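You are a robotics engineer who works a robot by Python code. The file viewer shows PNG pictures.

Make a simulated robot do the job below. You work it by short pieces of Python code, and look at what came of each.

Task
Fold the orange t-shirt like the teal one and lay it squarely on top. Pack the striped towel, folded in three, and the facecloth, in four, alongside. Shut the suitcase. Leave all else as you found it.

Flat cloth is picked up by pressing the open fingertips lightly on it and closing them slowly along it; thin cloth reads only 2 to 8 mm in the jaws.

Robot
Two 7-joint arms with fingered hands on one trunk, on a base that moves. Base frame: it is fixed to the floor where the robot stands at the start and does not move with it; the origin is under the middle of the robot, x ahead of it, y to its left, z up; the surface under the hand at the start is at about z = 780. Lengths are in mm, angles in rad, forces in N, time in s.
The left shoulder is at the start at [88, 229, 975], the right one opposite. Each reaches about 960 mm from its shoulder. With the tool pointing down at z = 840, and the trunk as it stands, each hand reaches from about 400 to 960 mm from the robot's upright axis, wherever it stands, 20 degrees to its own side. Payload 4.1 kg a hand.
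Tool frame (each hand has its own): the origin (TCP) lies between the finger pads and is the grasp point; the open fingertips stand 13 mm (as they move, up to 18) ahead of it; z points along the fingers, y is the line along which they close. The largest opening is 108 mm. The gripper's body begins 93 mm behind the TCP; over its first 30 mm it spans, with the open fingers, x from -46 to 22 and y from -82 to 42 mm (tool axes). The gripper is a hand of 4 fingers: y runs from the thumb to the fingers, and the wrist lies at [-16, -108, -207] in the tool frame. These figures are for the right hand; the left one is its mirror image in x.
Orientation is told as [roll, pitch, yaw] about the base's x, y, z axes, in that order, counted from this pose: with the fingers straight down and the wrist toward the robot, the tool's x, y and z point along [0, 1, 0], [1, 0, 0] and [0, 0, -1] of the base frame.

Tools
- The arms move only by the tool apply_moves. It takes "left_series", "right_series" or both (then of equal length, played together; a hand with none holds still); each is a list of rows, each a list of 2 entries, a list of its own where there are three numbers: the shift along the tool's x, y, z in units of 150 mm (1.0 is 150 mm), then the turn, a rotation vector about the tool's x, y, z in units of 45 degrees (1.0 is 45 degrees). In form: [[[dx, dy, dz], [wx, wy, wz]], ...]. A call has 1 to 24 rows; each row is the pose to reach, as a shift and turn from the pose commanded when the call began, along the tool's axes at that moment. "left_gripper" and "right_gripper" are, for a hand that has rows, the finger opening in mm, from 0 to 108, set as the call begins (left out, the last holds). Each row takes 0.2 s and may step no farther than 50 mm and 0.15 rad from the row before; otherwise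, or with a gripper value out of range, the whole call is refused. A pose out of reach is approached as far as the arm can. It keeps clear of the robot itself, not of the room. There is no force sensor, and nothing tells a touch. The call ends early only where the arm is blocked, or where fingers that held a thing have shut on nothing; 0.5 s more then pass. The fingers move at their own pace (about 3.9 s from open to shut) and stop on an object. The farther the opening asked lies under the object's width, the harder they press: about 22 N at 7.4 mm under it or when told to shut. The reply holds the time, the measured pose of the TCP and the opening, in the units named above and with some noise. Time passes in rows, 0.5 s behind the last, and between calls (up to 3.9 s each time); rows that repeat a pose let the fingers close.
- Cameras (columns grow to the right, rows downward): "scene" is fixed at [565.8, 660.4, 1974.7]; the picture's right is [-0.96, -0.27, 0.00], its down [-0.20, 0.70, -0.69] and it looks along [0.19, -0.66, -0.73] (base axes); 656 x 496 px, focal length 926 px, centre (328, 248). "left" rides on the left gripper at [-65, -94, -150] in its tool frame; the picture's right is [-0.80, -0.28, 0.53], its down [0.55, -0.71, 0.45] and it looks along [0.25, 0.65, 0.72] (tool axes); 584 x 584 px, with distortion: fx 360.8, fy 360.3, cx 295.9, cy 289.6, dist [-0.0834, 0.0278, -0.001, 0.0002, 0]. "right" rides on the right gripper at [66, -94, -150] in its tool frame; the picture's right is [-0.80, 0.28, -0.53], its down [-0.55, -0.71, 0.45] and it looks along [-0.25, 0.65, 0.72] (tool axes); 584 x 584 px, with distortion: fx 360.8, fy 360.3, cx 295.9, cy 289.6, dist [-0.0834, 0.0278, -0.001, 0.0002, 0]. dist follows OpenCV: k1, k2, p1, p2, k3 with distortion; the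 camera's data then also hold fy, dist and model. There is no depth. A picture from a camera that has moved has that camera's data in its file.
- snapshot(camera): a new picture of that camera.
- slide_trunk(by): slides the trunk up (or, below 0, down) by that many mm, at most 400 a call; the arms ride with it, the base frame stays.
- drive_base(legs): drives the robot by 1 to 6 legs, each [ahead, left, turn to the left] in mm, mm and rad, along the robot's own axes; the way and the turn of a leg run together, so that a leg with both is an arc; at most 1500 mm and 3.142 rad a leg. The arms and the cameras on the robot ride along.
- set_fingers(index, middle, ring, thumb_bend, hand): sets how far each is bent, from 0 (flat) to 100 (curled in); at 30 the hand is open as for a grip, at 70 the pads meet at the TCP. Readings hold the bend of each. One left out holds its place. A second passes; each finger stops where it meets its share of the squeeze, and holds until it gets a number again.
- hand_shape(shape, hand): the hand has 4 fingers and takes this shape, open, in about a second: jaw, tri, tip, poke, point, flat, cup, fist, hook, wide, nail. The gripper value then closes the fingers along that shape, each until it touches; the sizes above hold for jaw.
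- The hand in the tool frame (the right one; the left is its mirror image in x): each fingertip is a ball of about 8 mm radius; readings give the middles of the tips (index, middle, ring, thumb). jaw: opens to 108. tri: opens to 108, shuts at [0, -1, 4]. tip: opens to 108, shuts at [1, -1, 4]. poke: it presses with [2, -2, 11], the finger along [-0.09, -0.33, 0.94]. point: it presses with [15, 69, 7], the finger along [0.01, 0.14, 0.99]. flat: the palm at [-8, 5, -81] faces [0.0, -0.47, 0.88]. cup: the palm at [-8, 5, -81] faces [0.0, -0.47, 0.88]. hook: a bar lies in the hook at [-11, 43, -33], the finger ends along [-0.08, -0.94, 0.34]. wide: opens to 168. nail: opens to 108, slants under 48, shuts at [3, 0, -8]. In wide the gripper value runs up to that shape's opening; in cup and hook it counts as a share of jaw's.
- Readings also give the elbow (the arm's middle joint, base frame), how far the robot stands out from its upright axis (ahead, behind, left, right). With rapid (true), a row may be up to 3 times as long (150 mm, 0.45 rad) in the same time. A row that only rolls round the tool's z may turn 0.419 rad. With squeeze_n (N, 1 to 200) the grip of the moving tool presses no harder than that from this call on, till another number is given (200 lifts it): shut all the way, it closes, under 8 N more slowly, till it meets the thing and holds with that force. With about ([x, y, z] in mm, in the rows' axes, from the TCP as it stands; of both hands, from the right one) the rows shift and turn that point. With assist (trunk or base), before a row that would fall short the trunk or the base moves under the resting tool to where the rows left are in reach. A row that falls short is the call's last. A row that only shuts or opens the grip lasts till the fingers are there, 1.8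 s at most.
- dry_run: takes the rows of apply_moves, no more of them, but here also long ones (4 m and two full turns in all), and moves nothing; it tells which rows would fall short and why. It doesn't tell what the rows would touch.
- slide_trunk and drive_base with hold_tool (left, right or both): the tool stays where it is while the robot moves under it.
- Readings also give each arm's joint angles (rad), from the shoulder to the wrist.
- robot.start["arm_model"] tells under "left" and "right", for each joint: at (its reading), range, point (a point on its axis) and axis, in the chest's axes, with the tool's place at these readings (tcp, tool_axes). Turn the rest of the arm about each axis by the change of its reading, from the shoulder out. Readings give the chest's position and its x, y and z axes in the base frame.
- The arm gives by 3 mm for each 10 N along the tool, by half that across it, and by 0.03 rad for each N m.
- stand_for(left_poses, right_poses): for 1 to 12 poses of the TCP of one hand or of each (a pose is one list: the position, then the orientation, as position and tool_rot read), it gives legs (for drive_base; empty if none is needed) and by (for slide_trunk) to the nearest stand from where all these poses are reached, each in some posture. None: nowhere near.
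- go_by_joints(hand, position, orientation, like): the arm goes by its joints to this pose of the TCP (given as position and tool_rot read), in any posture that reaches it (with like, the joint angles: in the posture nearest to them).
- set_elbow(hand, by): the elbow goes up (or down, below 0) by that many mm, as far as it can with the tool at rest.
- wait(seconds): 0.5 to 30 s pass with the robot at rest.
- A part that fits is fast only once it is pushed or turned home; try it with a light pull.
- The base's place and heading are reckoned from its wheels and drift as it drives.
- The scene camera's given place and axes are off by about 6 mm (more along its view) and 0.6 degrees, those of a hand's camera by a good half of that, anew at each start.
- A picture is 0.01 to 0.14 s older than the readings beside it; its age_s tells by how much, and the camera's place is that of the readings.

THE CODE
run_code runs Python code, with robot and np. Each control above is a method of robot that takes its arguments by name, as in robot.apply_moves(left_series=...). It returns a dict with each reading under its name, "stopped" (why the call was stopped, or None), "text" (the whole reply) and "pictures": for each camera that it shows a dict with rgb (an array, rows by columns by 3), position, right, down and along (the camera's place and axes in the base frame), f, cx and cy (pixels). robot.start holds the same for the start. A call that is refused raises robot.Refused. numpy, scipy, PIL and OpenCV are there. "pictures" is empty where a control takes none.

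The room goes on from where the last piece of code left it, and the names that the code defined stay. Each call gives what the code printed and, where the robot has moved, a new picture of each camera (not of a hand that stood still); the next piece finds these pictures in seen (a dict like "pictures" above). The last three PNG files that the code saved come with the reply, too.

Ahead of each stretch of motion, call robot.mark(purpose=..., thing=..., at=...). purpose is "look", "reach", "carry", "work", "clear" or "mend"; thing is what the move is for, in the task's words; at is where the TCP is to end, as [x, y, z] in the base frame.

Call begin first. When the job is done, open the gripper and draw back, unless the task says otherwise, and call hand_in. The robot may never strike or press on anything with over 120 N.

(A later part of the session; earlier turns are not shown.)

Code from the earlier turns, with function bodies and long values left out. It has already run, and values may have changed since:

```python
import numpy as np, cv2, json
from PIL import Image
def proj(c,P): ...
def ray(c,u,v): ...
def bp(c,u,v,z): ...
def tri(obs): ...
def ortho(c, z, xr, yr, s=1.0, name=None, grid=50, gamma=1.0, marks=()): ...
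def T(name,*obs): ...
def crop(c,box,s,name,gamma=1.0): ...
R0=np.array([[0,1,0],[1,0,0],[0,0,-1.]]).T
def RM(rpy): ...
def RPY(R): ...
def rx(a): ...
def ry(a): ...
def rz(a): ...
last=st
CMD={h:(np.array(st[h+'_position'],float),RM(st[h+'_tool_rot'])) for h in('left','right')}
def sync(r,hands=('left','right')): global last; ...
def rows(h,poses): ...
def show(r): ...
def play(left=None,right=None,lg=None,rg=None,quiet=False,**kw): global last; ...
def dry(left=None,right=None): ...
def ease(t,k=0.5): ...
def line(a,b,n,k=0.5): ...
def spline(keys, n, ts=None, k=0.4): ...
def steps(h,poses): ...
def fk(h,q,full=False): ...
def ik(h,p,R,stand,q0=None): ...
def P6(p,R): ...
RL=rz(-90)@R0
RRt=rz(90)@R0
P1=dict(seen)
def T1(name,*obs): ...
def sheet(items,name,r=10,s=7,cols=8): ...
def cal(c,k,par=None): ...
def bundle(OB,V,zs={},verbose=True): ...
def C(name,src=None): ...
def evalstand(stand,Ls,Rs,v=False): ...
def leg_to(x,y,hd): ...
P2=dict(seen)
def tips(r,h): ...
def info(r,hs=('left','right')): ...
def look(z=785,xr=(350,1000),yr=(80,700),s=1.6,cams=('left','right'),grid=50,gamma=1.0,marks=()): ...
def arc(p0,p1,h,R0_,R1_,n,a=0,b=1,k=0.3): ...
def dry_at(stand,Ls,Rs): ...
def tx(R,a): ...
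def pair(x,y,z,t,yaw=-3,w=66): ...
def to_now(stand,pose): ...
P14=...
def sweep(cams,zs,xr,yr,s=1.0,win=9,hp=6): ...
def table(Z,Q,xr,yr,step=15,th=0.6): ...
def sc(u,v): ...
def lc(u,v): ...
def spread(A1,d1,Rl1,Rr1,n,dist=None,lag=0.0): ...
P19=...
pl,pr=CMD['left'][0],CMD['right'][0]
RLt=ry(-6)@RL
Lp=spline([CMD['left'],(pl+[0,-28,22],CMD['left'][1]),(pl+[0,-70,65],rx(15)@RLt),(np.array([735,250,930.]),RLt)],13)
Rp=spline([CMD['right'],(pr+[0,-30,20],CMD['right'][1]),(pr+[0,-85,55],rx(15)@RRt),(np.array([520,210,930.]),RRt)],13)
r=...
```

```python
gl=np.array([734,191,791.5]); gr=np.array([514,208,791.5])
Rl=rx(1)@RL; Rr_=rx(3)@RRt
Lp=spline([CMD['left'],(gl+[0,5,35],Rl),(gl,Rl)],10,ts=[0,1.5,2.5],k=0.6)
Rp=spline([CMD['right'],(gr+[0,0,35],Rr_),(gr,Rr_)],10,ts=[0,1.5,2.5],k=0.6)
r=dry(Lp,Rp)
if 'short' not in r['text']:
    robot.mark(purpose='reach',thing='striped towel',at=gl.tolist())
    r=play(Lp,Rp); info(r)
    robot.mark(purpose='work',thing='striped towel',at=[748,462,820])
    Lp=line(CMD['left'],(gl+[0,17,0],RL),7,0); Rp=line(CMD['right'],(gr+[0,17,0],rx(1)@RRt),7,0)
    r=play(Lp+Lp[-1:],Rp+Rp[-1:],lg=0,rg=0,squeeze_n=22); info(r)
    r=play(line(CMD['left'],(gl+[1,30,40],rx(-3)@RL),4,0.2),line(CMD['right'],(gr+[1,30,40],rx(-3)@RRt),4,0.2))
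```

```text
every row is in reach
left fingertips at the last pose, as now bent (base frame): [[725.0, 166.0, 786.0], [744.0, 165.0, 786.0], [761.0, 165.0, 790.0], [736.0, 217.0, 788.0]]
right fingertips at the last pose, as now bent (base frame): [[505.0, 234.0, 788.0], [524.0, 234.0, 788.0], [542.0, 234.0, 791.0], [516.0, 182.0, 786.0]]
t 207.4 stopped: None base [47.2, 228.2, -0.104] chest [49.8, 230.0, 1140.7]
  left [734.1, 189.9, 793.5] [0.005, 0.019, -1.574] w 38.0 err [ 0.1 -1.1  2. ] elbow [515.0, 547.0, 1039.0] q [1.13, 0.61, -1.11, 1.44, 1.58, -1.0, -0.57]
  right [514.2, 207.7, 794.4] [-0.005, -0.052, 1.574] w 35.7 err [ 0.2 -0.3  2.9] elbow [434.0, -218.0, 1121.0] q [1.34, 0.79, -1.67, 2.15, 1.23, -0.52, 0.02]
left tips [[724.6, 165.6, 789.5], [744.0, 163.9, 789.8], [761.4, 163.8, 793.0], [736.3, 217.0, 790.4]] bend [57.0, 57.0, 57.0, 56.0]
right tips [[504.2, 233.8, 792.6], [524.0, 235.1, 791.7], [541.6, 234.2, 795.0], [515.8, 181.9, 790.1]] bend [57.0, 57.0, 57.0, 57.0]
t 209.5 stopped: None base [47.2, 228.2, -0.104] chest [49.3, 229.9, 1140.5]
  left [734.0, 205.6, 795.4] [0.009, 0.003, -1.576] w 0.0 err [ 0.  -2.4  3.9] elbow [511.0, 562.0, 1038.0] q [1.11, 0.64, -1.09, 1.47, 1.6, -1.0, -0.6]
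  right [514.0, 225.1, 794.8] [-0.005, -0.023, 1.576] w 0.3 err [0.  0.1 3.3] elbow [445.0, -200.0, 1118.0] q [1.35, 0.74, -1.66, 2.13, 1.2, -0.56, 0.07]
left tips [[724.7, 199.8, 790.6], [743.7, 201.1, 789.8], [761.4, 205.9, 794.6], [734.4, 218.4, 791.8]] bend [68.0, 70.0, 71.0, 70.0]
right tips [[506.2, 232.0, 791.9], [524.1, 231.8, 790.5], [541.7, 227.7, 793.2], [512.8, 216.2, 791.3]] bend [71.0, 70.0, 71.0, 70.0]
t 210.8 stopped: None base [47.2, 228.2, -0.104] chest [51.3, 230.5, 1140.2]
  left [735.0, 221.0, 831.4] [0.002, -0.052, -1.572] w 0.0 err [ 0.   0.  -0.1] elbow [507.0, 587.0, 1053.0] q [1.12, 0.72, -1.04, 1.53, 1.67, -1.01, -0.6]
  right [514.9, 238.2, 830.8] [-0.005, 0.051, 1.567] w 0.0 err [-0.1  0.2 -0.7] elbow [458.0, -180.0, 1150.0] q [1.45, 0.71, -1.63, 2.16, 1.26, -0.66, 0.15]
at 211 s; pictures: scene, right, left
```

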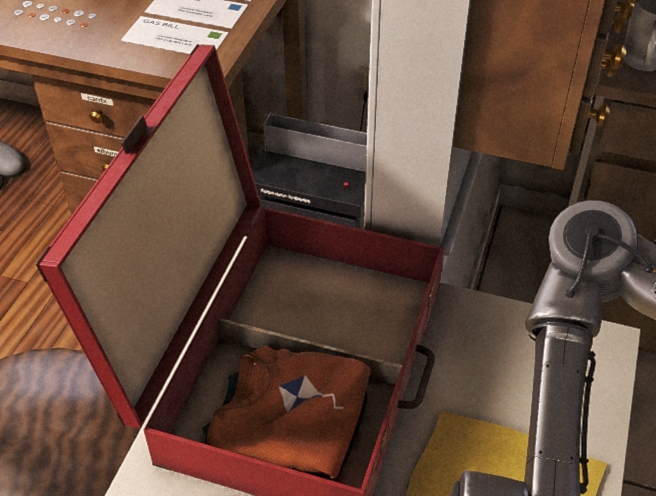

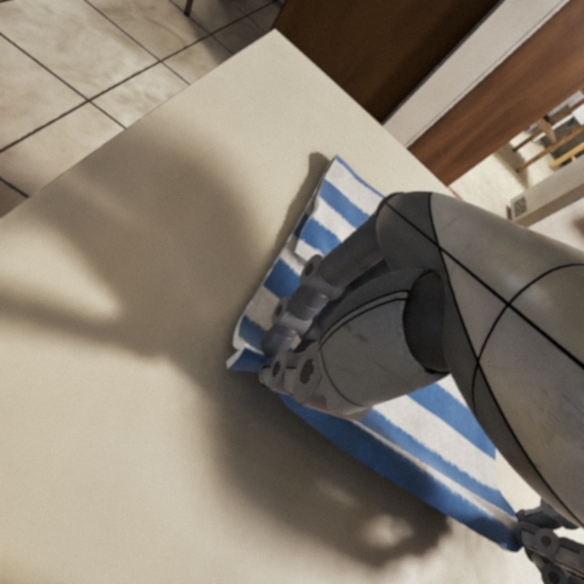

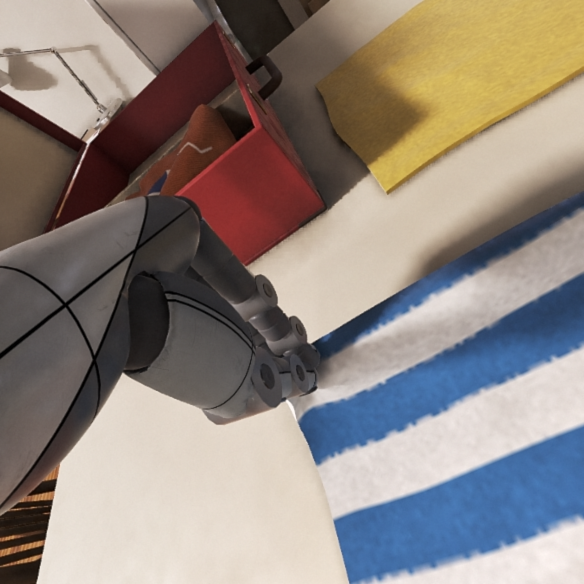

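```python
Lp=spline([CMD['left'],(np.array([738,275,880.]),rx(-8)@RL),(np.array([743,345,897.]),rx(-14)@RL),(np.array([748,420,865.]),rx(-22)@RL),(np.array([750,462,820.]),rx(-28)@RL)],16)
Rp=spline([CMD['right'],(np.array([517,283,872.]),rx(-8)@RRt),(np.array([521,345,885.]),rx(-14)@RRt),(np.array([526,410,858.]),rx(-22)@RRt),(np.array([528,448,820.]),rx(-28)@RRt)],16)
r=dry(Lp,Rp)
if 'short' not in r['text']:
    r=play(Lp,Rp)
    P21=look(795,(440,840),(280,560),2.5,grid=20)
```

```text
every row is in reach
left fingertips at the last pose, as now bent (base frame): [[743.0, 460.0, 816.0], [759.0, 454.0, 818.0], [777.0, 460.0, 819.0], [749.0, 467.0, 813.0]]
right fingertips at the last pose, as now bent (base frame): [[520.0, 453.0, 813.0], [538.0, 452.0, 812.0], [555.0, 450.0, 817.0], [527.0, 440.0, 820.0]]
t 215.2 stopped: None base [47.2, 228.2, -0.104] chest [51.2, 233.1, 1140.4]
  left [750.3, 462.7, 819.1] [0.003, -0.489, -1.571] w 0.0 err [ 0.3  0.7 -0.9] elbow [426.0, 695.0, 1013.0] q [0.78, 0.94, -0.59, 1.16, 2.24, -1.32, -1.41]
  right [528.0, 448.2, 818.5] [-0.003, 0.489, 1.567] w 0.0 err [ 0.   0.2 -1.5] elbow [471.0, 129.0, 1167.0] q [1.73, -0.07, -1.61, 1.4, 1.65, -1.05, 0.1]
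at 216 s; pictures: scene, right, left, o1.png, o2.png
```

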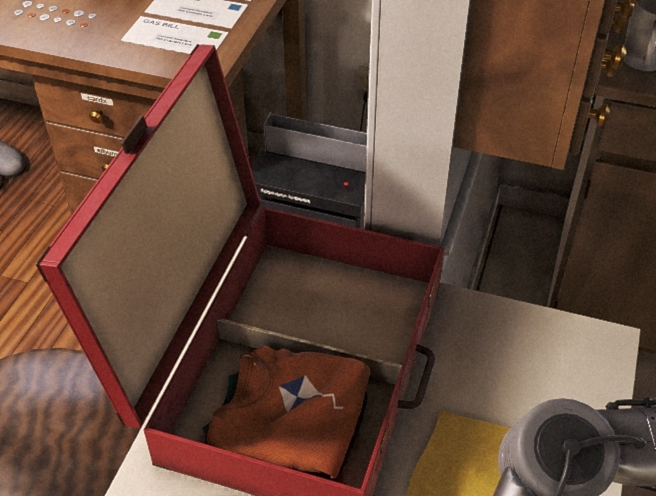

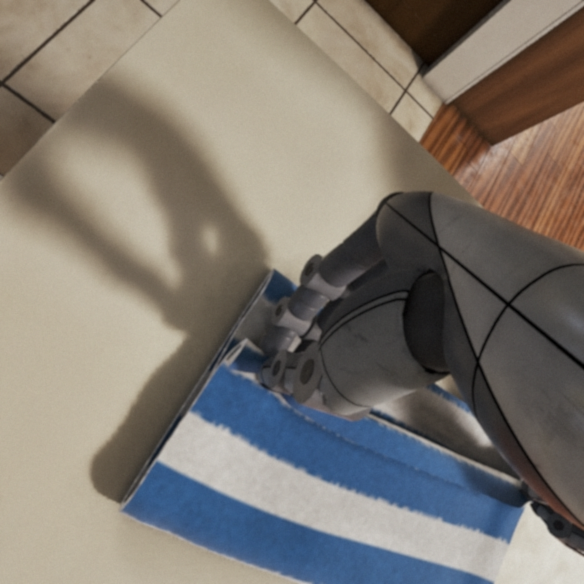

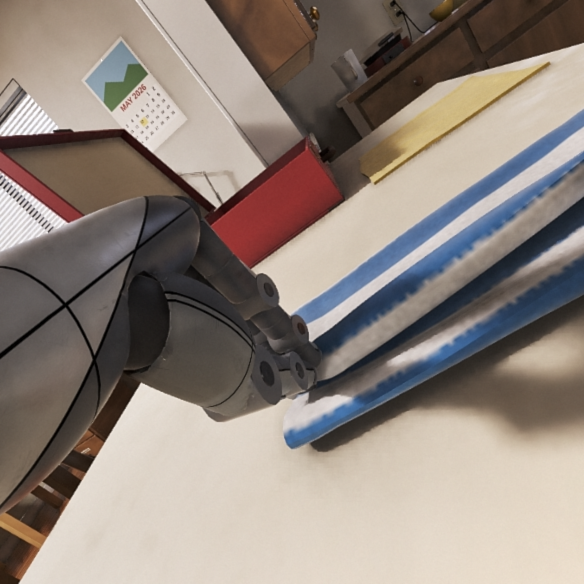

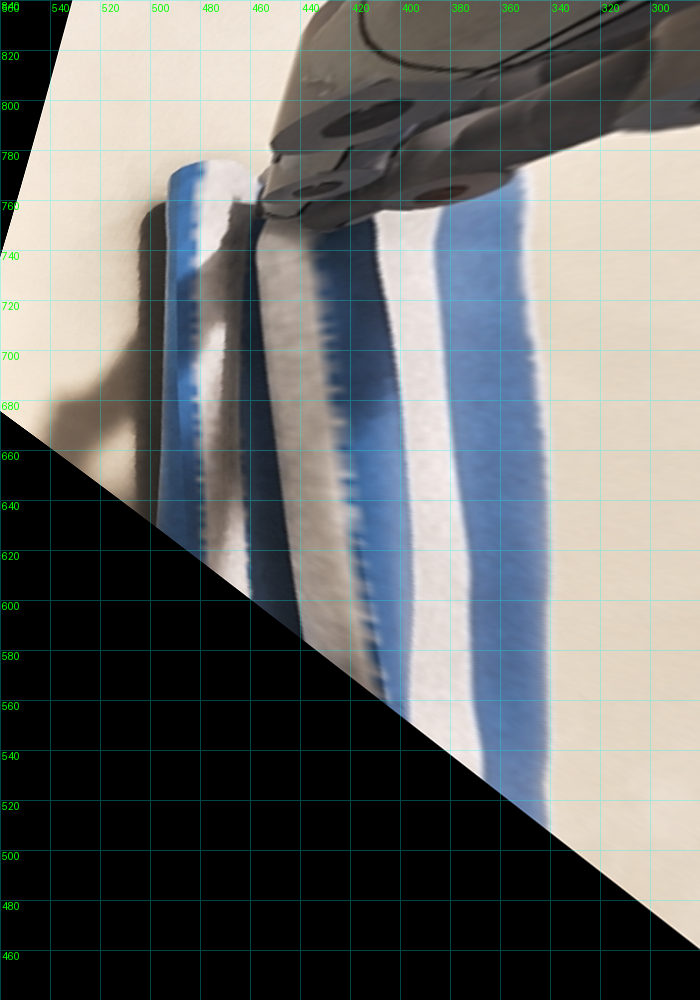

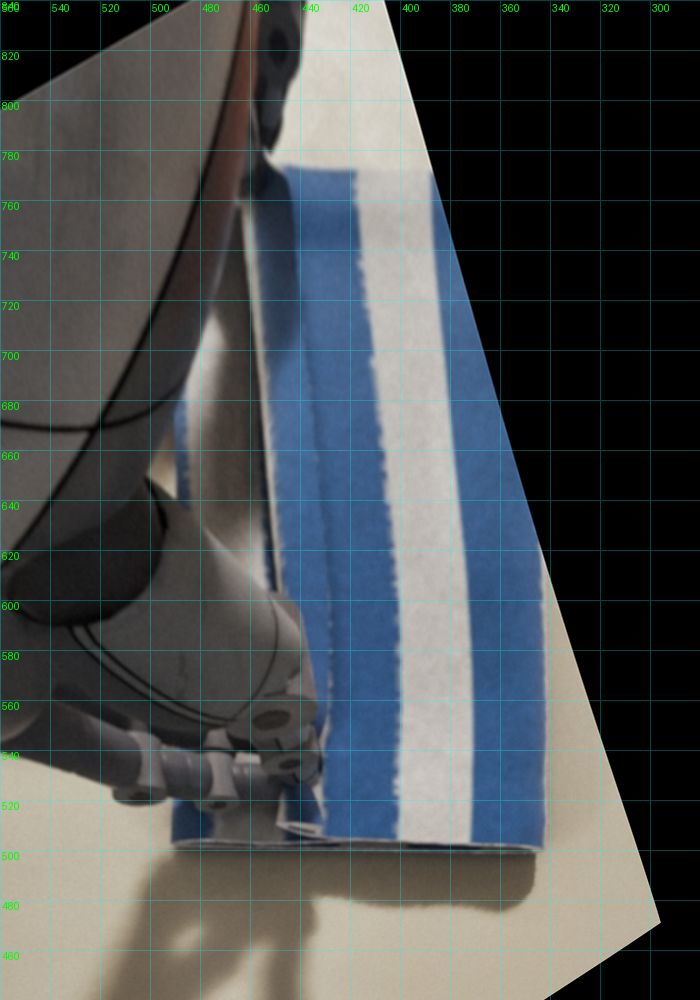

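```python
robot.mark(purpose='clear',thing='striped towel',at=[640,490,930])
r=play([CMD['left']]*5,[CMD['right']]*5,lg=30,rg=30,quiet=True)
pl,pr=CMD['left'][0],CMD['right'][0]
Lp=spline([CMD['left'],(pl+[0,25,22],CMD['left'][1]),(pl+[-10,40,70],rx(-15)@RL),(np.array([650,485,920.]),RL)],15,ts=[0,1,2,5])
Rp=spline([CMD['right'],(pr+[0,25,22],CMD['right'][1]),(pr+[-5,15,75],rx(-15)@RRt),(np.array([500,200,980.]),rz(70)@R0)],15,ts=[0,1,2,5])
print(steps('left',Lp),steps('right',Rp))
r=dry(Lp,Rp)
if 'short' not in r['text']:
    r=play(Lp,Rp,lg=50,rg=36)
    P22=look(798,(440,840),(280,560),2.5,grid=20)
```

```text
(np.float64(22.0), 0.089) (np.float64(39.4), 0.089)
every row is in reach
left fingertips at the last pose, as now bent (base frame): [[642.0, 462.0, 915.0], [660.0, 463.0, 915.0], [677.0, 462.0, 919.0], [651.0, 509.0, 916.0]]
right fingertips at the last pose, as now bent (base frame): [[500.0, 224.0, 974.0], [517.0, 218.0, 974.0], [534.0, 213.0, 979.0], [493.0, 177.0, 976.0]]
t 221.5 stopped: None base [47.2, 228.2, -0.104] chest [50.6, 231.3, 1139.4]
  left [650.1, 484.4, 919.3] [0.0, -0.007, -1.571] w 48.4 err [ 0.1 -0.6 -0.7] elbow [371.0, 776.0, 1128.0] q [0.88, 1.34, -0.75, 1.89, 2.0, -1.19, -0.82]
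  right [500.0, 199.5, 979.2] [-0.005, 0.002, 1.225] w 34.8 err [ 0.  -0.5 -0.8] elbow [411.0, -245.0, 1221.0] q [1.55, 0.96, -1.39, 2.42, 1.26, -0.83, 0.6]
at 222 s; pictures: scene, right, left, o1.png, o2.png
```

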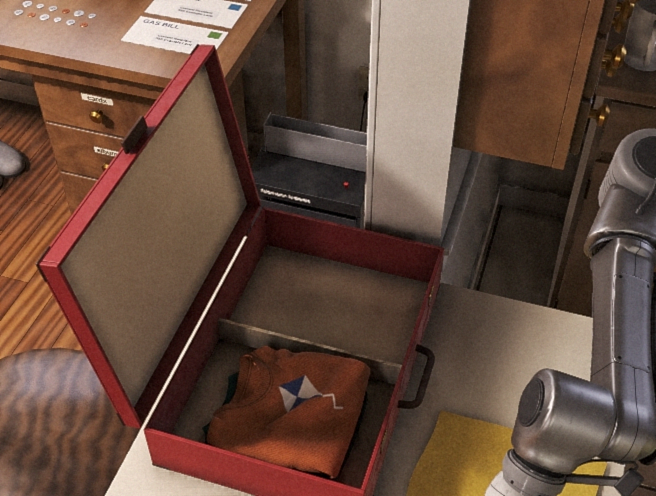

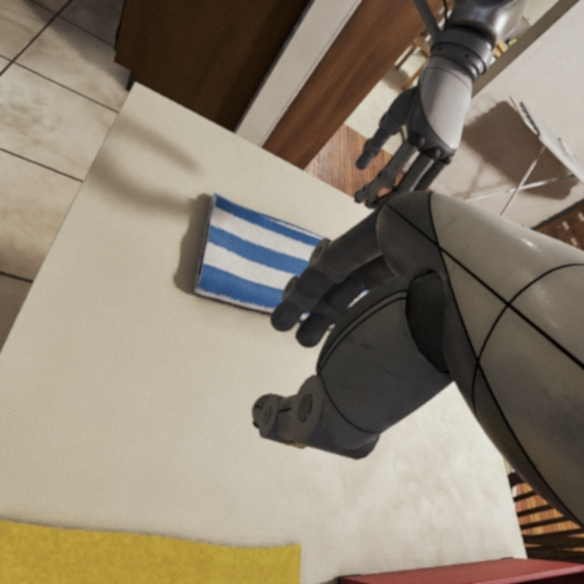

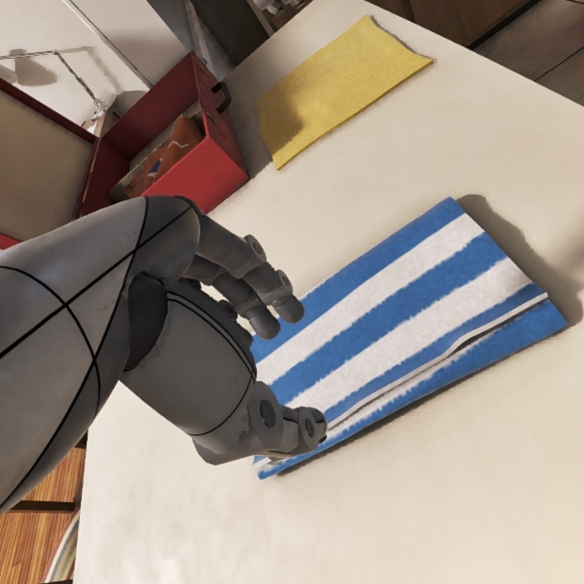

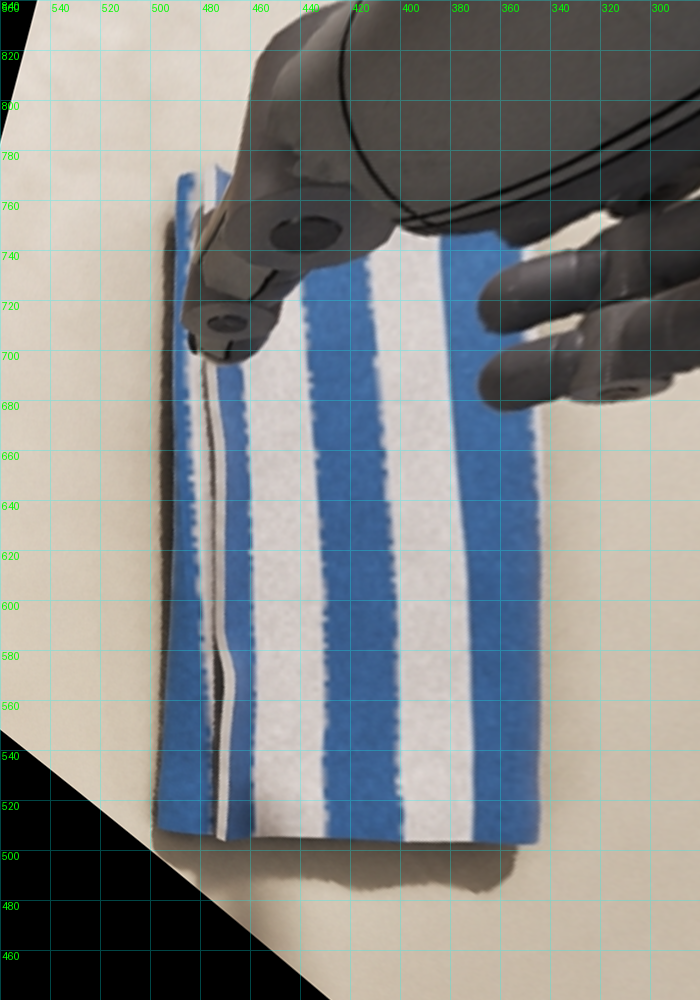

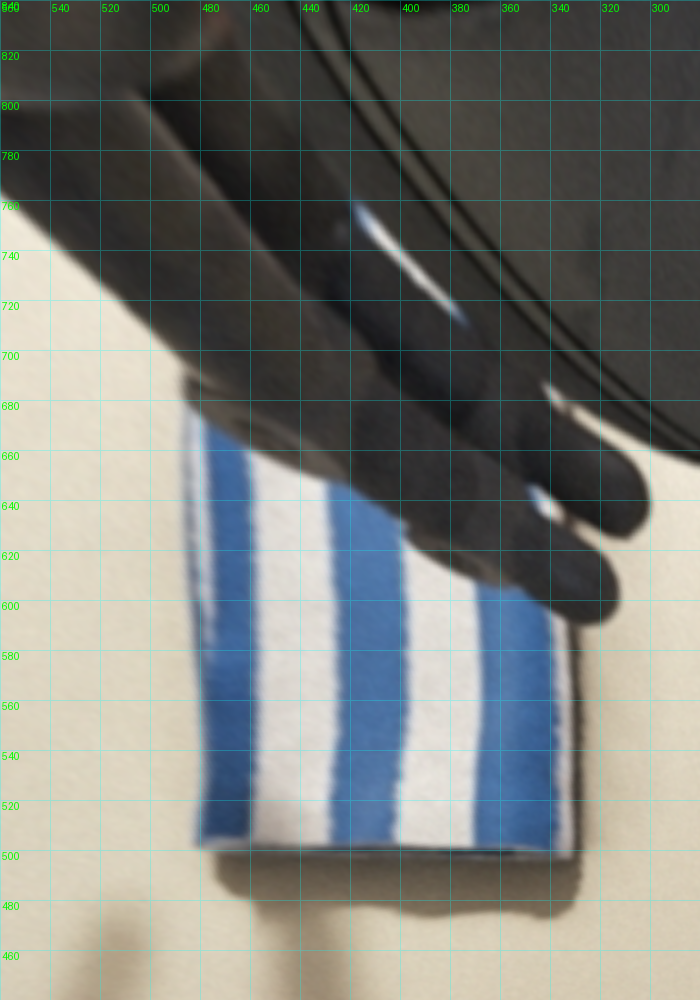

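```python
g=np.array([638,480,792.]); Rl=rx(-4)@RL
robot.mark(purpose='reach',thing='striped towel',at=g.tolist())
r=play(spline([CMD['left'],(g+[0,0,35],Rl),(g,Rl)],9,ts=[0,1.4,2.4],k=0.6),None); info(r,['left'])
robot.mark(purpose='carry',thing='striped towel',at=[830,-245,820])
Lp=line(CMD['left'],(g+[0,-23,0],rx(-2)@RL),9,0)
r=play(Lp+Lp[-1:]*2,None,lg=0,squeeze_n=18); info(r,['left'])
r=play(line(CMD['left'],(g+[0,-38,55],RL),5,0.3),None); info(r,['left'])
A=robot.snapshot(camera='right')['pictures']['right']; crop(A,(130,120,430,360),3.5,'c1.png',0.8)
```

```text
t 223.8 stopped: None base [47.2, 228.2, -0.102] chest [49.1, 230.9, 1140.0]
  left [638.2, 478.8, 796.3] [0.004, -0.08, -1.572] w 49.6 err [ 0.2 -1.2  4.3] elbow [361.0, 772.0, 1066.0] q [0.69, 1.24, -0.81, 1.83, 1.93, -1.01, -0.99]
  right [499.3, 199.2, 979.4] [-0.005, 0.002, 1.225] w 34.8 err [-0.7 -0.8 -0.6] elbow [412.0, -245.0, 1220.0] q [1.55, 0.96, -1.39, 2.42, 1.26, -0.83, 0.6]
left tips [[629.4, 446.2, 794.5], [648.0, 446.0, 795.7], [665.6, 445.5, 799.4], [641.5, 511.5, 790.9]] bend [52.0, 52.0, 52.0, 52.0]
t 226.5 stopped: None base [47.2, 228.2, -0.104] chest [48.9, 230.4, 1139.9]
  left [638.9, 454.1, 798.2] [0.004, -0.044, -1.573] w 1.7 err [ 0.9 -2.9  6.2] elbow [373.0, 763.0, 1063.0] q [0.73, 1.21, -0.84, 1.88, 1.84, -1.0, -0.88]
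  right [499.3, 198.6, 979.6] [-0.005, 0.0, 1.225] w 34.8 err [-0.7 -1.4 -0.4] elbow [412.0, -245.0, 1221.0] q [1.55, 0.96, -1.39, 2.42, 1.26, -0.83, 0.6]
left tips [[629.5, 446.3, 793.9], [648.5, 445.9, 794.3], [665.5, 449.8, 798.6], [639.2, 466.7, 793.9]] bend [70.0, 70.0, 71.0, 69.0]
t 228.8 stopped: None base [47.2, 228.2, -0.104] chest [50.6, 231.1, 1139.9]
  left [638.5, 441.8, 845.9] [-0.004, -0.004, -1.571] w 1.4 err [ 0.5 -0.2 -1.1] elbow [382.0, 762.0, 1086.0] q [0.81, 1.24, -0.83, 1.95, 1.83, -1.07, -0.74]
  right [500.0, 199.4, 979.5] [-0.005, 0.002, 1.225] w 34.8 err [ 0.  -0.6 -0.5] elbow [411.0, -245.0, 1221.0] q [1.55, 0.96, -1.39, 2.42, 1.26, -0.83, 0.6]
left tips [[629.1, 434.2, 841.4], [648.1, 433.8, 841.6], [664.9, 438.0, 844.7], [637.1, 452.7, 843.1]] bend [70.0, 70.0, 71.0, 69.0]
at 229 s; pictures: scene, left, c1.png
```

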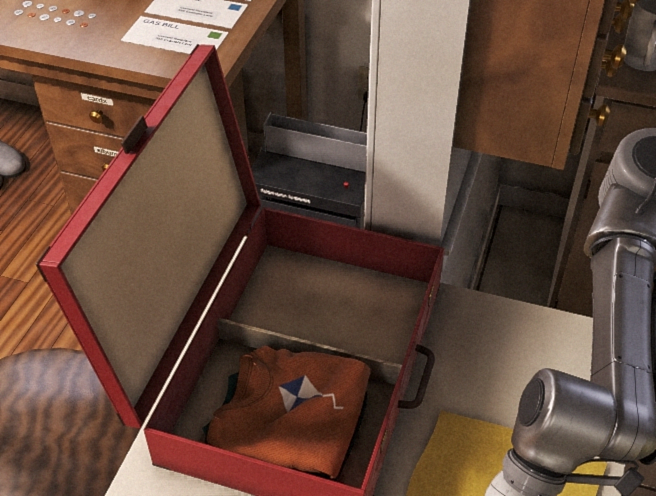

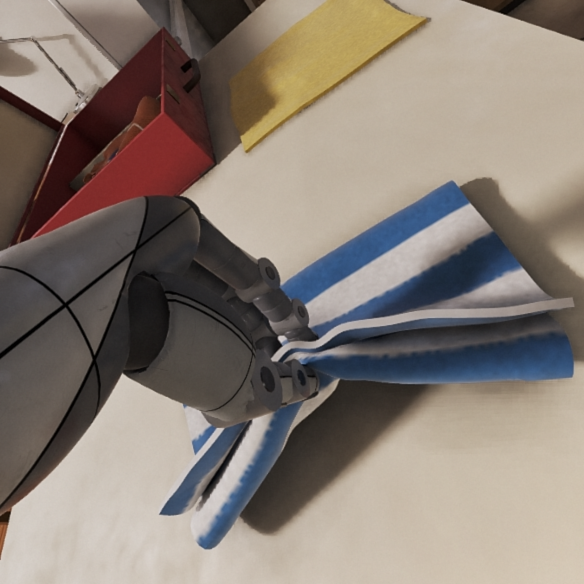

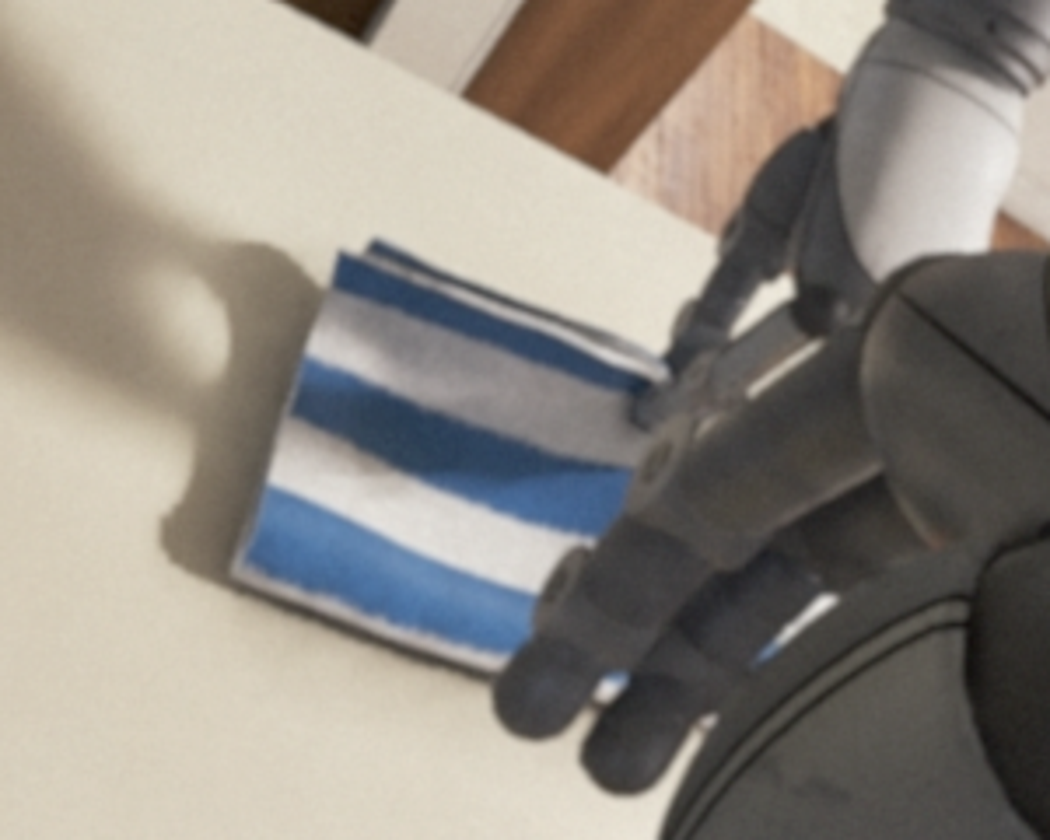

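```python
RLp=rz(-92)@R0
Lk=[([830,-350,1060],rx(-15)@RLp),([830,-355,925],rx(-15)@RLp),([830,-295,880],rx(-12)@RLp),([830,-253,815],rx(-10)@RLp),([800,-200,980],rx(-10)@RLp)]
def clear_right(pts):
    # distance of the right arm's axis from the cabinet box x>505,y<-438,z>1054 and the post x 675..810,y<-428
    d=1e9
    for a,b in((pts[1],pts[3]),(pts[3],pts[5])):
        for t in np.linspace(0,1,12):
            p=a+(b-a)*t
            d=min(d,np.linalg.norm([max(505-p[0],0),max(p[1]+438,0),max(1054-p[2],0)]),np.linalg.norm([max(675-p[0],0,p[0]-810),max(p[1]+428,0)]))
    return round(d)
def armpts(h,q,stand):
    x,y,hd,cz=stand; return [rz(np.degrees(hd))@a+[x,y,cz] for a in fk(h,q,True)[2]]
q=np.array(last['right_joint angles'])
for stand in((190,90,-0.4,1140),(190,110,-0.5,1140),(200,140,-0.6,1140),(200,60,-0.25,1140),(170,100,-0.65,1140)):
    pts=armpts('right',q,stand)
    print(stand,evalstand(stand,Lk,[]),dry_at(stand,Lk,None),'right elbow',pts[3].round(),'wrist',pts[5].round(),clear_right(pts))
# where are the nearer cabinets?
Sc=cal(P14['scene'],'S'); L1c=cal(P1['left'],'L'); Lb=cal(P2['left'],'L')
crop(P2['left'],(60,0,480,160),2.8,'c1.png',0.55); crop(P19['scene'],(500,0,656,200),4,'c2.png',0.55); crop(P21['left'],(220,0,584,150),3.2,'c3.png',0.55)
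```

```text
(190, 90, -0.4, 1140) [(np.float64(0.0), 0.69, 1.1), (0, 9.0, None)] every row is in reach right elbow [ 399. -468. 1223.] wrist [ 555. -164. 1190.] 82
(190, 110, -0.5, 1140) [(np.float64(0.0), 0.73, 1.18), (0, 9.0, None)] every row is in reach right elbow [ 342. -466. 1223.] wrist [ 528. -179. 1190.] 122
(200, 140, -0.6, 1140) [(np.float64(0.0), 0.68, 1.24), (0, 9.0, None)] every row is in reach right elbow [ 294. -449. 1223.] wrist [ 507. -181. 1190.] 159
(200, 60, -0.25, 1140) [(np.float64(0.0), 0.55, 1.03), (0, 9.0, None)] every row is in reach right elbow [ 490. -461. 1223.] wrist [ 599. -137. 1190.] 8
(170, 100, -0.65, 1140) [(np.float64(0.0), 0.63, 1.36), (0, 9.0, None)] every row is in reach right elbow [ 234. -493. 1223.] wrist [ 461. -236. 1190.] 167
Traceback (most recent call last):
  File "code76", line 20, in <module>
    crop(P2['left'],(60,0,480,160),2.8,'c1.png',0.55); crop(P19['scene'],(500,0,656,200),4,'c2.png',0.55); crop(P21['left'],(220,0,584,150),3.2,'c3.png',0.55)
                                                            ~~~^^^^^^^^^
KeyError: 'scene'
at 229 s; pictures: scene, c1.png
```

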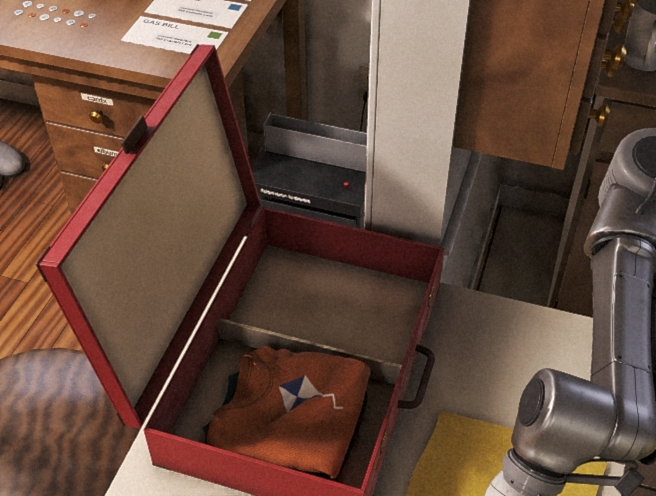

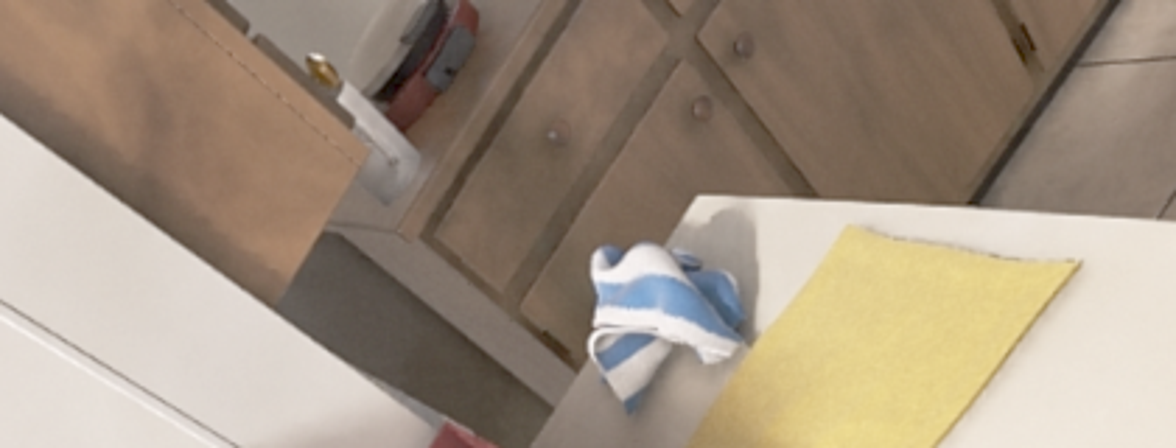

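```python
stand=(190,120,-0.6)
a=to_now(stand,([775,-320,1050],rx(-8)@RLp)); print(a[0])
Lp=spline([CMD['left'],(np.array([640,400,915.]),RL),(np.array([680,345,1010.]),rz(-82)@R0),a],16)
print(steps('left',Lp))
r=dry(Lp,None)
if 'short' not in r['text']:
    r=play(Lp,None)
    A=robot.snapshot(camera='right')['pictures']['right']; Image.fromarray(A['rgb']).save('c1.png')
```

```text
[ 771.10455261  119.63113381 1050.        ]
(np.float64(35.3), 0.048)
every row is in reach
left fingertips at the last pose, as now bent (base frame): [[766.0, 108.0, 1046.0], [783.0, 116.0, 1047.0], [797.0, 128.0, 1049.0], [765.0, 129.0, 1045.0]]
t 233.4 stopped: None base [47.2, 228.2, -0.104] chest [51.3, 229.7, 1139.0]
  left [771.5, 119.8, 1048.8] [0.009, -0.143, -1.112] w 0.0 err [ 0.4  0.2 -1.2] elbow [538.0, 529.0, 1152.0] q [1.42, 0.65, -0.99, 1.58, 1.38, -1.04, 0.2]
  right [499.8, 198.1, 979.4] [-0.005, 0.0, 1.225] w 34.8 err [-0.2 -1.9 -0.6] elbow [411.0, -245.0, 1221.0] q [1.55, 0.96, -1.39, 2.42, 1.26, -0.84, 0.6]
at 234 s; pictures: scene, left, c1.png
```

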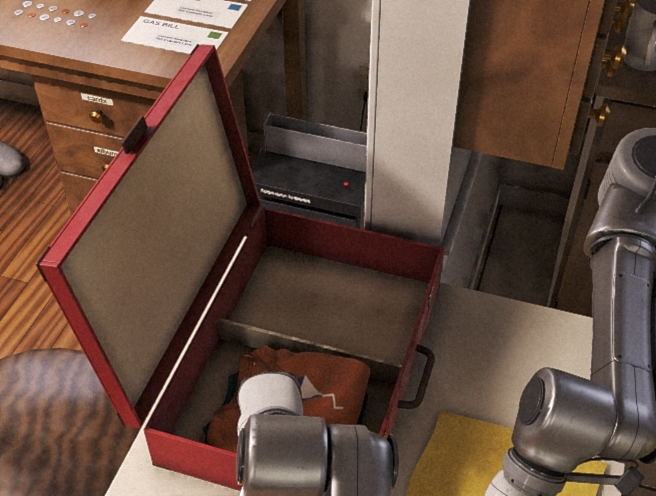

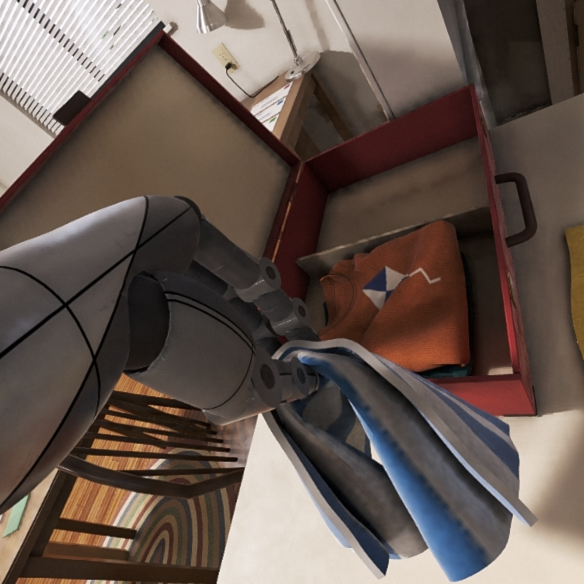

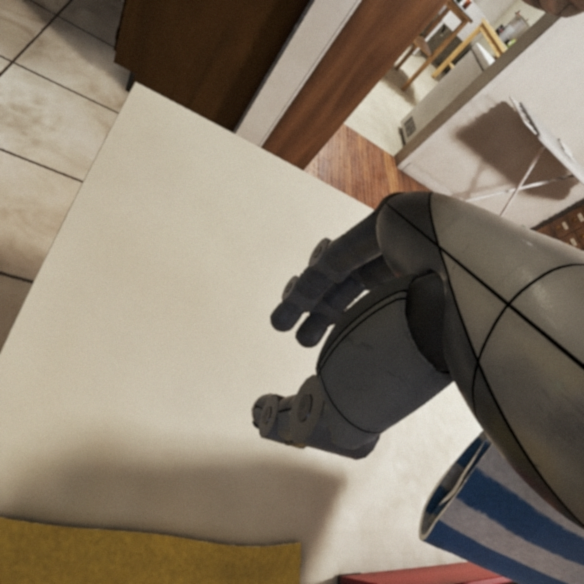

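```python
Rn=CMD['left'][1]; Rflat=to_now(stand,([0,0,0],RLp))[1]
Rt=to_now(stand,([0,0,0],rx(45)@RLp))[1]
Lp=spline([CMD['left'],(np.array([755,150,1075.]),Rt)],10)
print(steps('left',Lp))
r=dry(Lp,None)
if 'short' not in r['text']:
    robot.mark(purpose='mend',thing='striped towel',at=[755,150,1075])
    r=play(Lp,None)
    A=robot.snapshot(camera='right')['pictures']['right']; Image.fromarray(A['rgb']).save('c1.png')
```

```text
(np.float64(5.2), 0.113)
left hand would fall short: row 10 (row 10: the arm is stretched; short by 4.0 mm and 0.105 rad; no clear posture reaches the last pose from here; it does with the base 100.0 mm ahead and 0.0 to the left; it does with the tool turned by [-0.209, -0.401, -0.244] rad about the base axes; with assist the robot looks for a place from which the rows are in reach)
left fingertips at the last pose, as now bent (base frame): [[746.0, 142.0, 1066.0], [765.0, 151.0, 1065.0], [779.0, 161.0, 1071.0], [750.0, 158.0, 1079.0]]
at 237 s; pictures: scene
```

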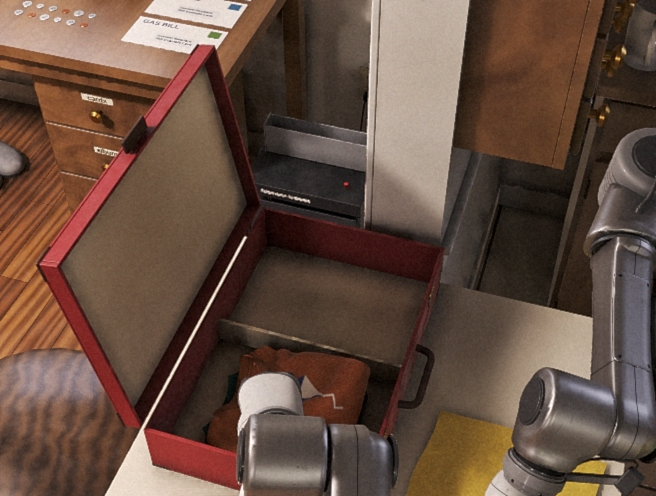

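```python
Rt=to_now(stand,([0,0,0],rx(28)@RLp))[1]
Lp=spline([CMD['left'],(np.array([735,160,1075.]),Rt)],8)
r=dry(Lp,None)
if 'short' not in r['text']:
    robot.mark(purpose='mend',thing='striped towel',at=[735,160,1075])
    r=play(Lp,None)
    A=robot.snapshot(camera='right')['pictures']['right']; Image.fromarray(A['rgb']).save('c1.png')
```

```text
every row is in reach
left fingertips at the last pose, as now bent (base frame): [[727.0, 150.0, 1067.0], [746.0, 159.0, 1066.0], [760.0, 170.0, 1072.0], [729.0, 169.0, 1075.0]]
t 241.3 stopped: None base [47.2, 228.2, -0.104] chest [51.3, 229.2, 1139.0]
  left [734.8, 159.7, 1074.5] [-0.019, 0.485, -1.115] w 0.0 err [-0.2 -0.3 -0.5] elbow [539.0, 432.0, 1233.0] q [1.7, 0.48, -1.11, 1.19, 1.66, -1.64, 0.09]
  right [499.8, 197.7, 979.5] [-0.005, 0.0, 1.225] w 34.8 err [-0.2 -2.3 -0.5] elbow [411.0, -245.0, 1221.0] q [1.55, 0.96, -1.39, 2.42, 1.26, -0.84, 0.61]
at 241 s; pictures: scene, left, c1.png
```

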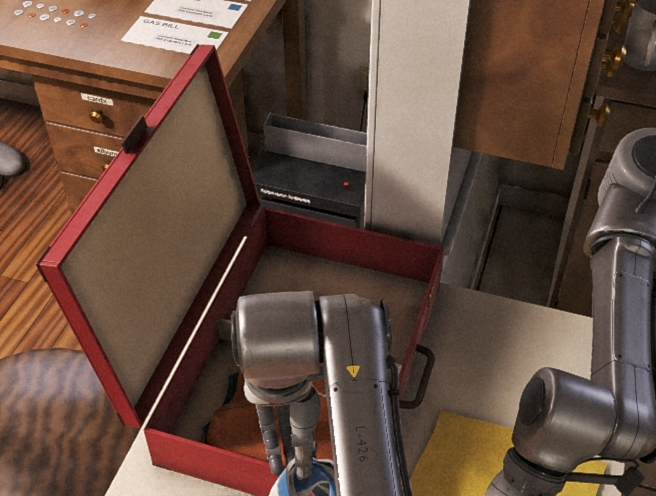

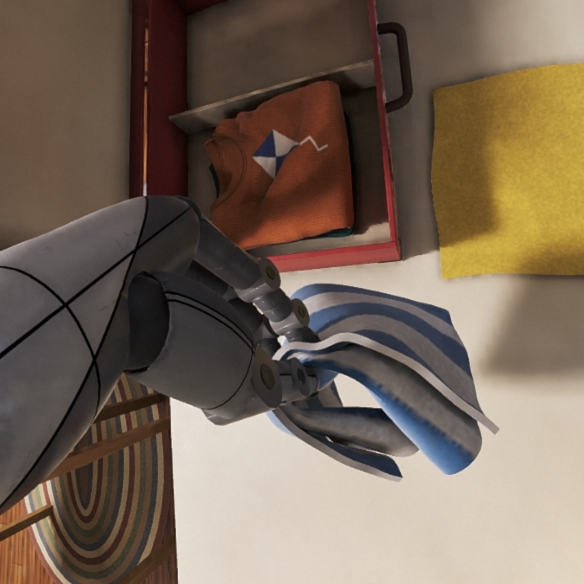

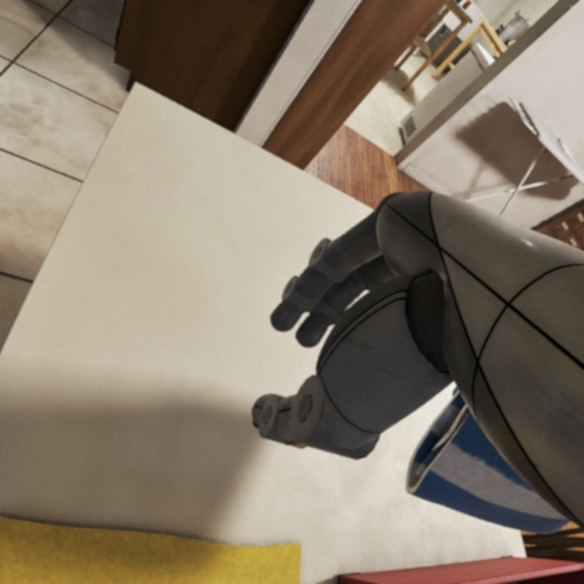

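```python
P23={n:robot.snapshot(camera=n)['pictures'][n] for n in('left','right')}
cl,cr=cal(P23['left'],'L'),cal(P23['right'],'R')
T1('near bottom corner',(cl,449,311),(cr,408,490))
T1('spine bottom',(cl,300,288),(cr,560,530))
tcp=np.array(last['left_position'])+4*CMD['left'][1][:,2]
def at_dist(c,u,v,P,dist):
    d=ray(c,u,v); o=c['position']-P; b=d@o; disc=b*b-(o@o-dist*dist)
    return [(c['position']+d*(-b+s*np.sqrt(disc))).round() for s in(-1,1)] if disc>0 else None
for n,(u,v),dd in(('near flap corner',(497,431),132),('near fold corner',(450,474),130),('far fold corner',(416,452),130),('far flap corner',(402,478),132),('near bottom',(449,311),172),('near edge mid',(430,378),70)):
    print(n,at_dist(cl,u,v,tcp,dd))
crop(P23['left'],(250,260,520,500),4,'c1.png',0.7); crop(P23['right'],(380,360,584,560),4,'c2.png',0.6)
```

```text
near bottom corner [646. 140. 919.] [0.7 0.7]
spine bottom [763. 108. 967.] [0.2 0.2]
near flap corner [array([ 661.,  162., 1181.]), array([ 633.,  215., 1004.])]
near fold corner [array([ 670.,  169., 1184.]), array([663., 244., 999.])]
far fold corner [array([ 675.,  164., 1187.]), array([684., 237., 978.])]
far flap corner [array([ 677.,  167., 1190.]), array([695., 253., 985.])]
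near bottom [array([ 670.,  141., 1229.]), array([647., 139., 924.])]
near edge mid [array([ 670.,  166., 1100.]), array([ 670.,  174., 1046.])]
at 242 s; pictures: c1.png, c2.png
```

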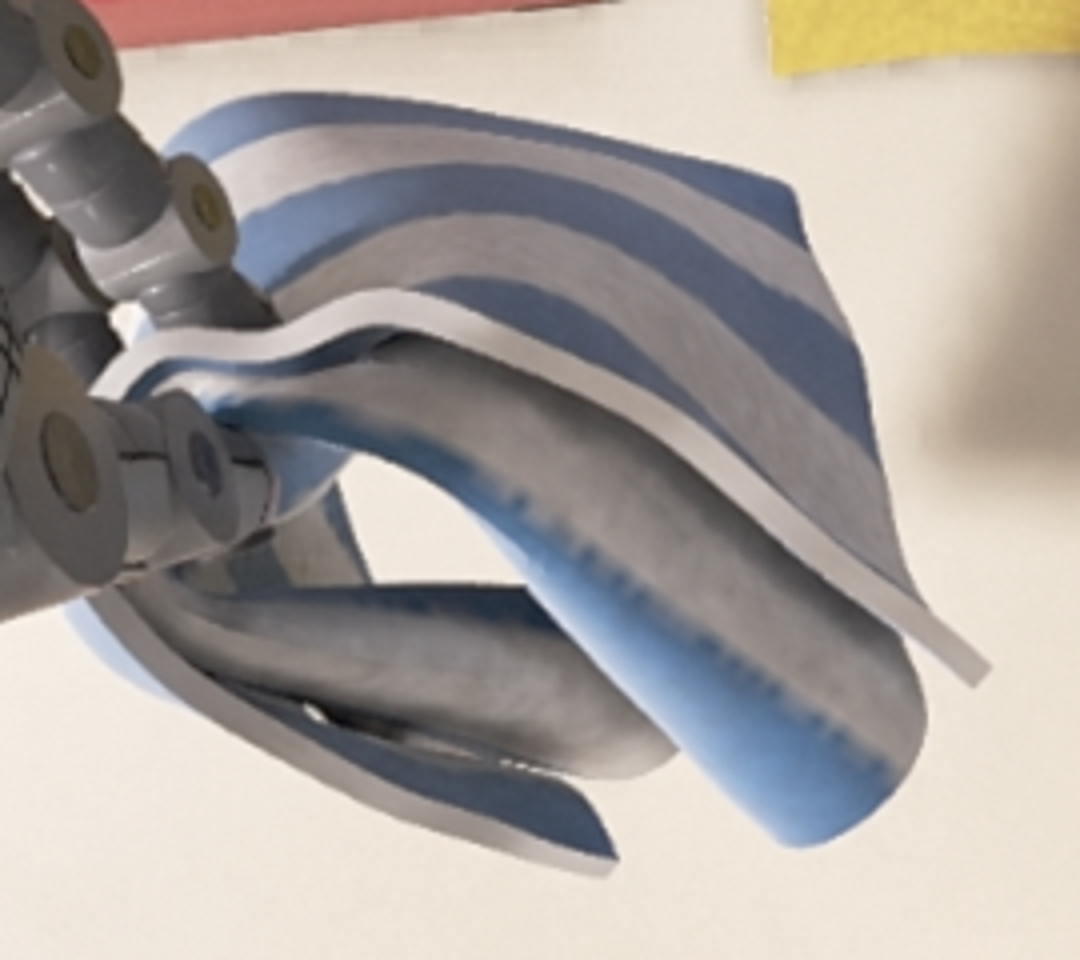

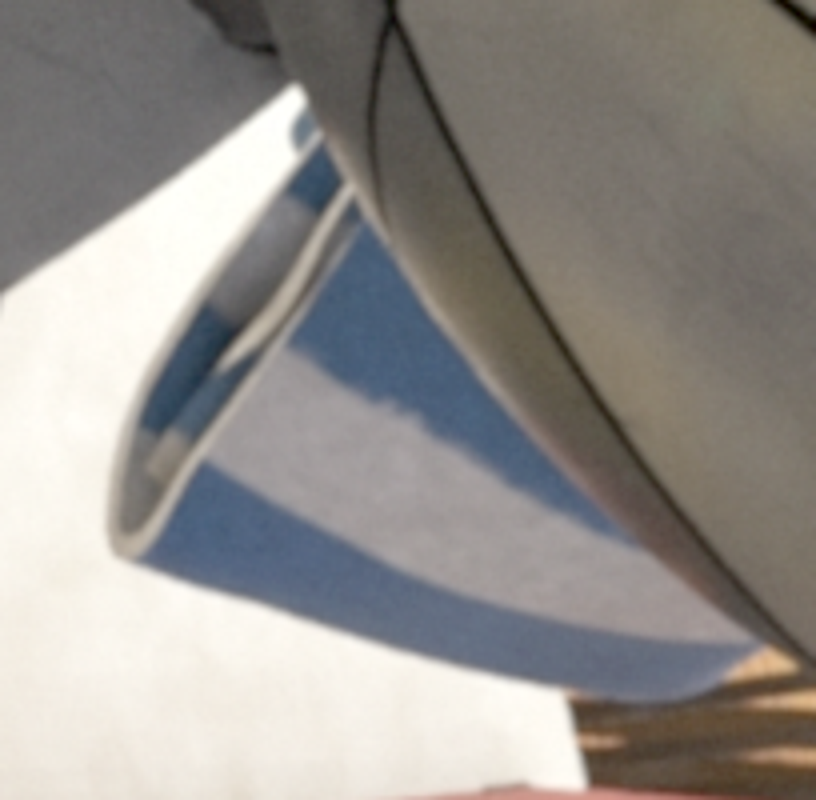

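```python
Ry=rz(-98)@R0
Lp=spline([CMD['left'],(np.array([655,370,1010.]),rx(25)@Ry),(np.array([640,420,935.]),rx(22)@Ry),(np.array([640,365,900.]),rx(15)@Ry)],20,ts=[0,4,6.5,9])
r=dry(Lp,None)
if 'short' not in r['text']:
    robot.mark(purpose='mend',thing='striped towel',at=[640,455,808])
    r=play(Lp,None)
    A=robot.snapshot(camera='right')['pictures']['right']; crop(A,(130,120,430,420),3,'c1.png',0.8)
```

```text
every row is in reach
left fingertips at the last pose, as now bent (base frame): [[629.0, 360.0, 893.0], [649.0, 357.0, 893.0], [667.0, 359.0, 898.0], [641.0, 377.0, 898.0]]
t 246.8 stopped: None base [47.2, 228.2, -0.102] chest [50.8, 230.5, 1141.0]
  left [639.7, 365.6, 898.9] [-0.035, 0.262, -1.712] w 0.0 err [-0.3  0.6 -1.1] elbow [462.0, 690.0, 1117.0] q [1.12, 1.05, -1.0, 1.97, 1.7, -1.33, -0.5]
  right [499.8, 198.9, 979.4] [-0.005, 0.0, 1.225] w 34.8 err [-0.2 -1.1 -0.6] elbow [412.0, -245.0, 1221.0] q [1.55, 0.96, -1.4, 2.42, 1.26, -0.84, 0.6]
at 247 s; pictures: scene, left, c1.png
```

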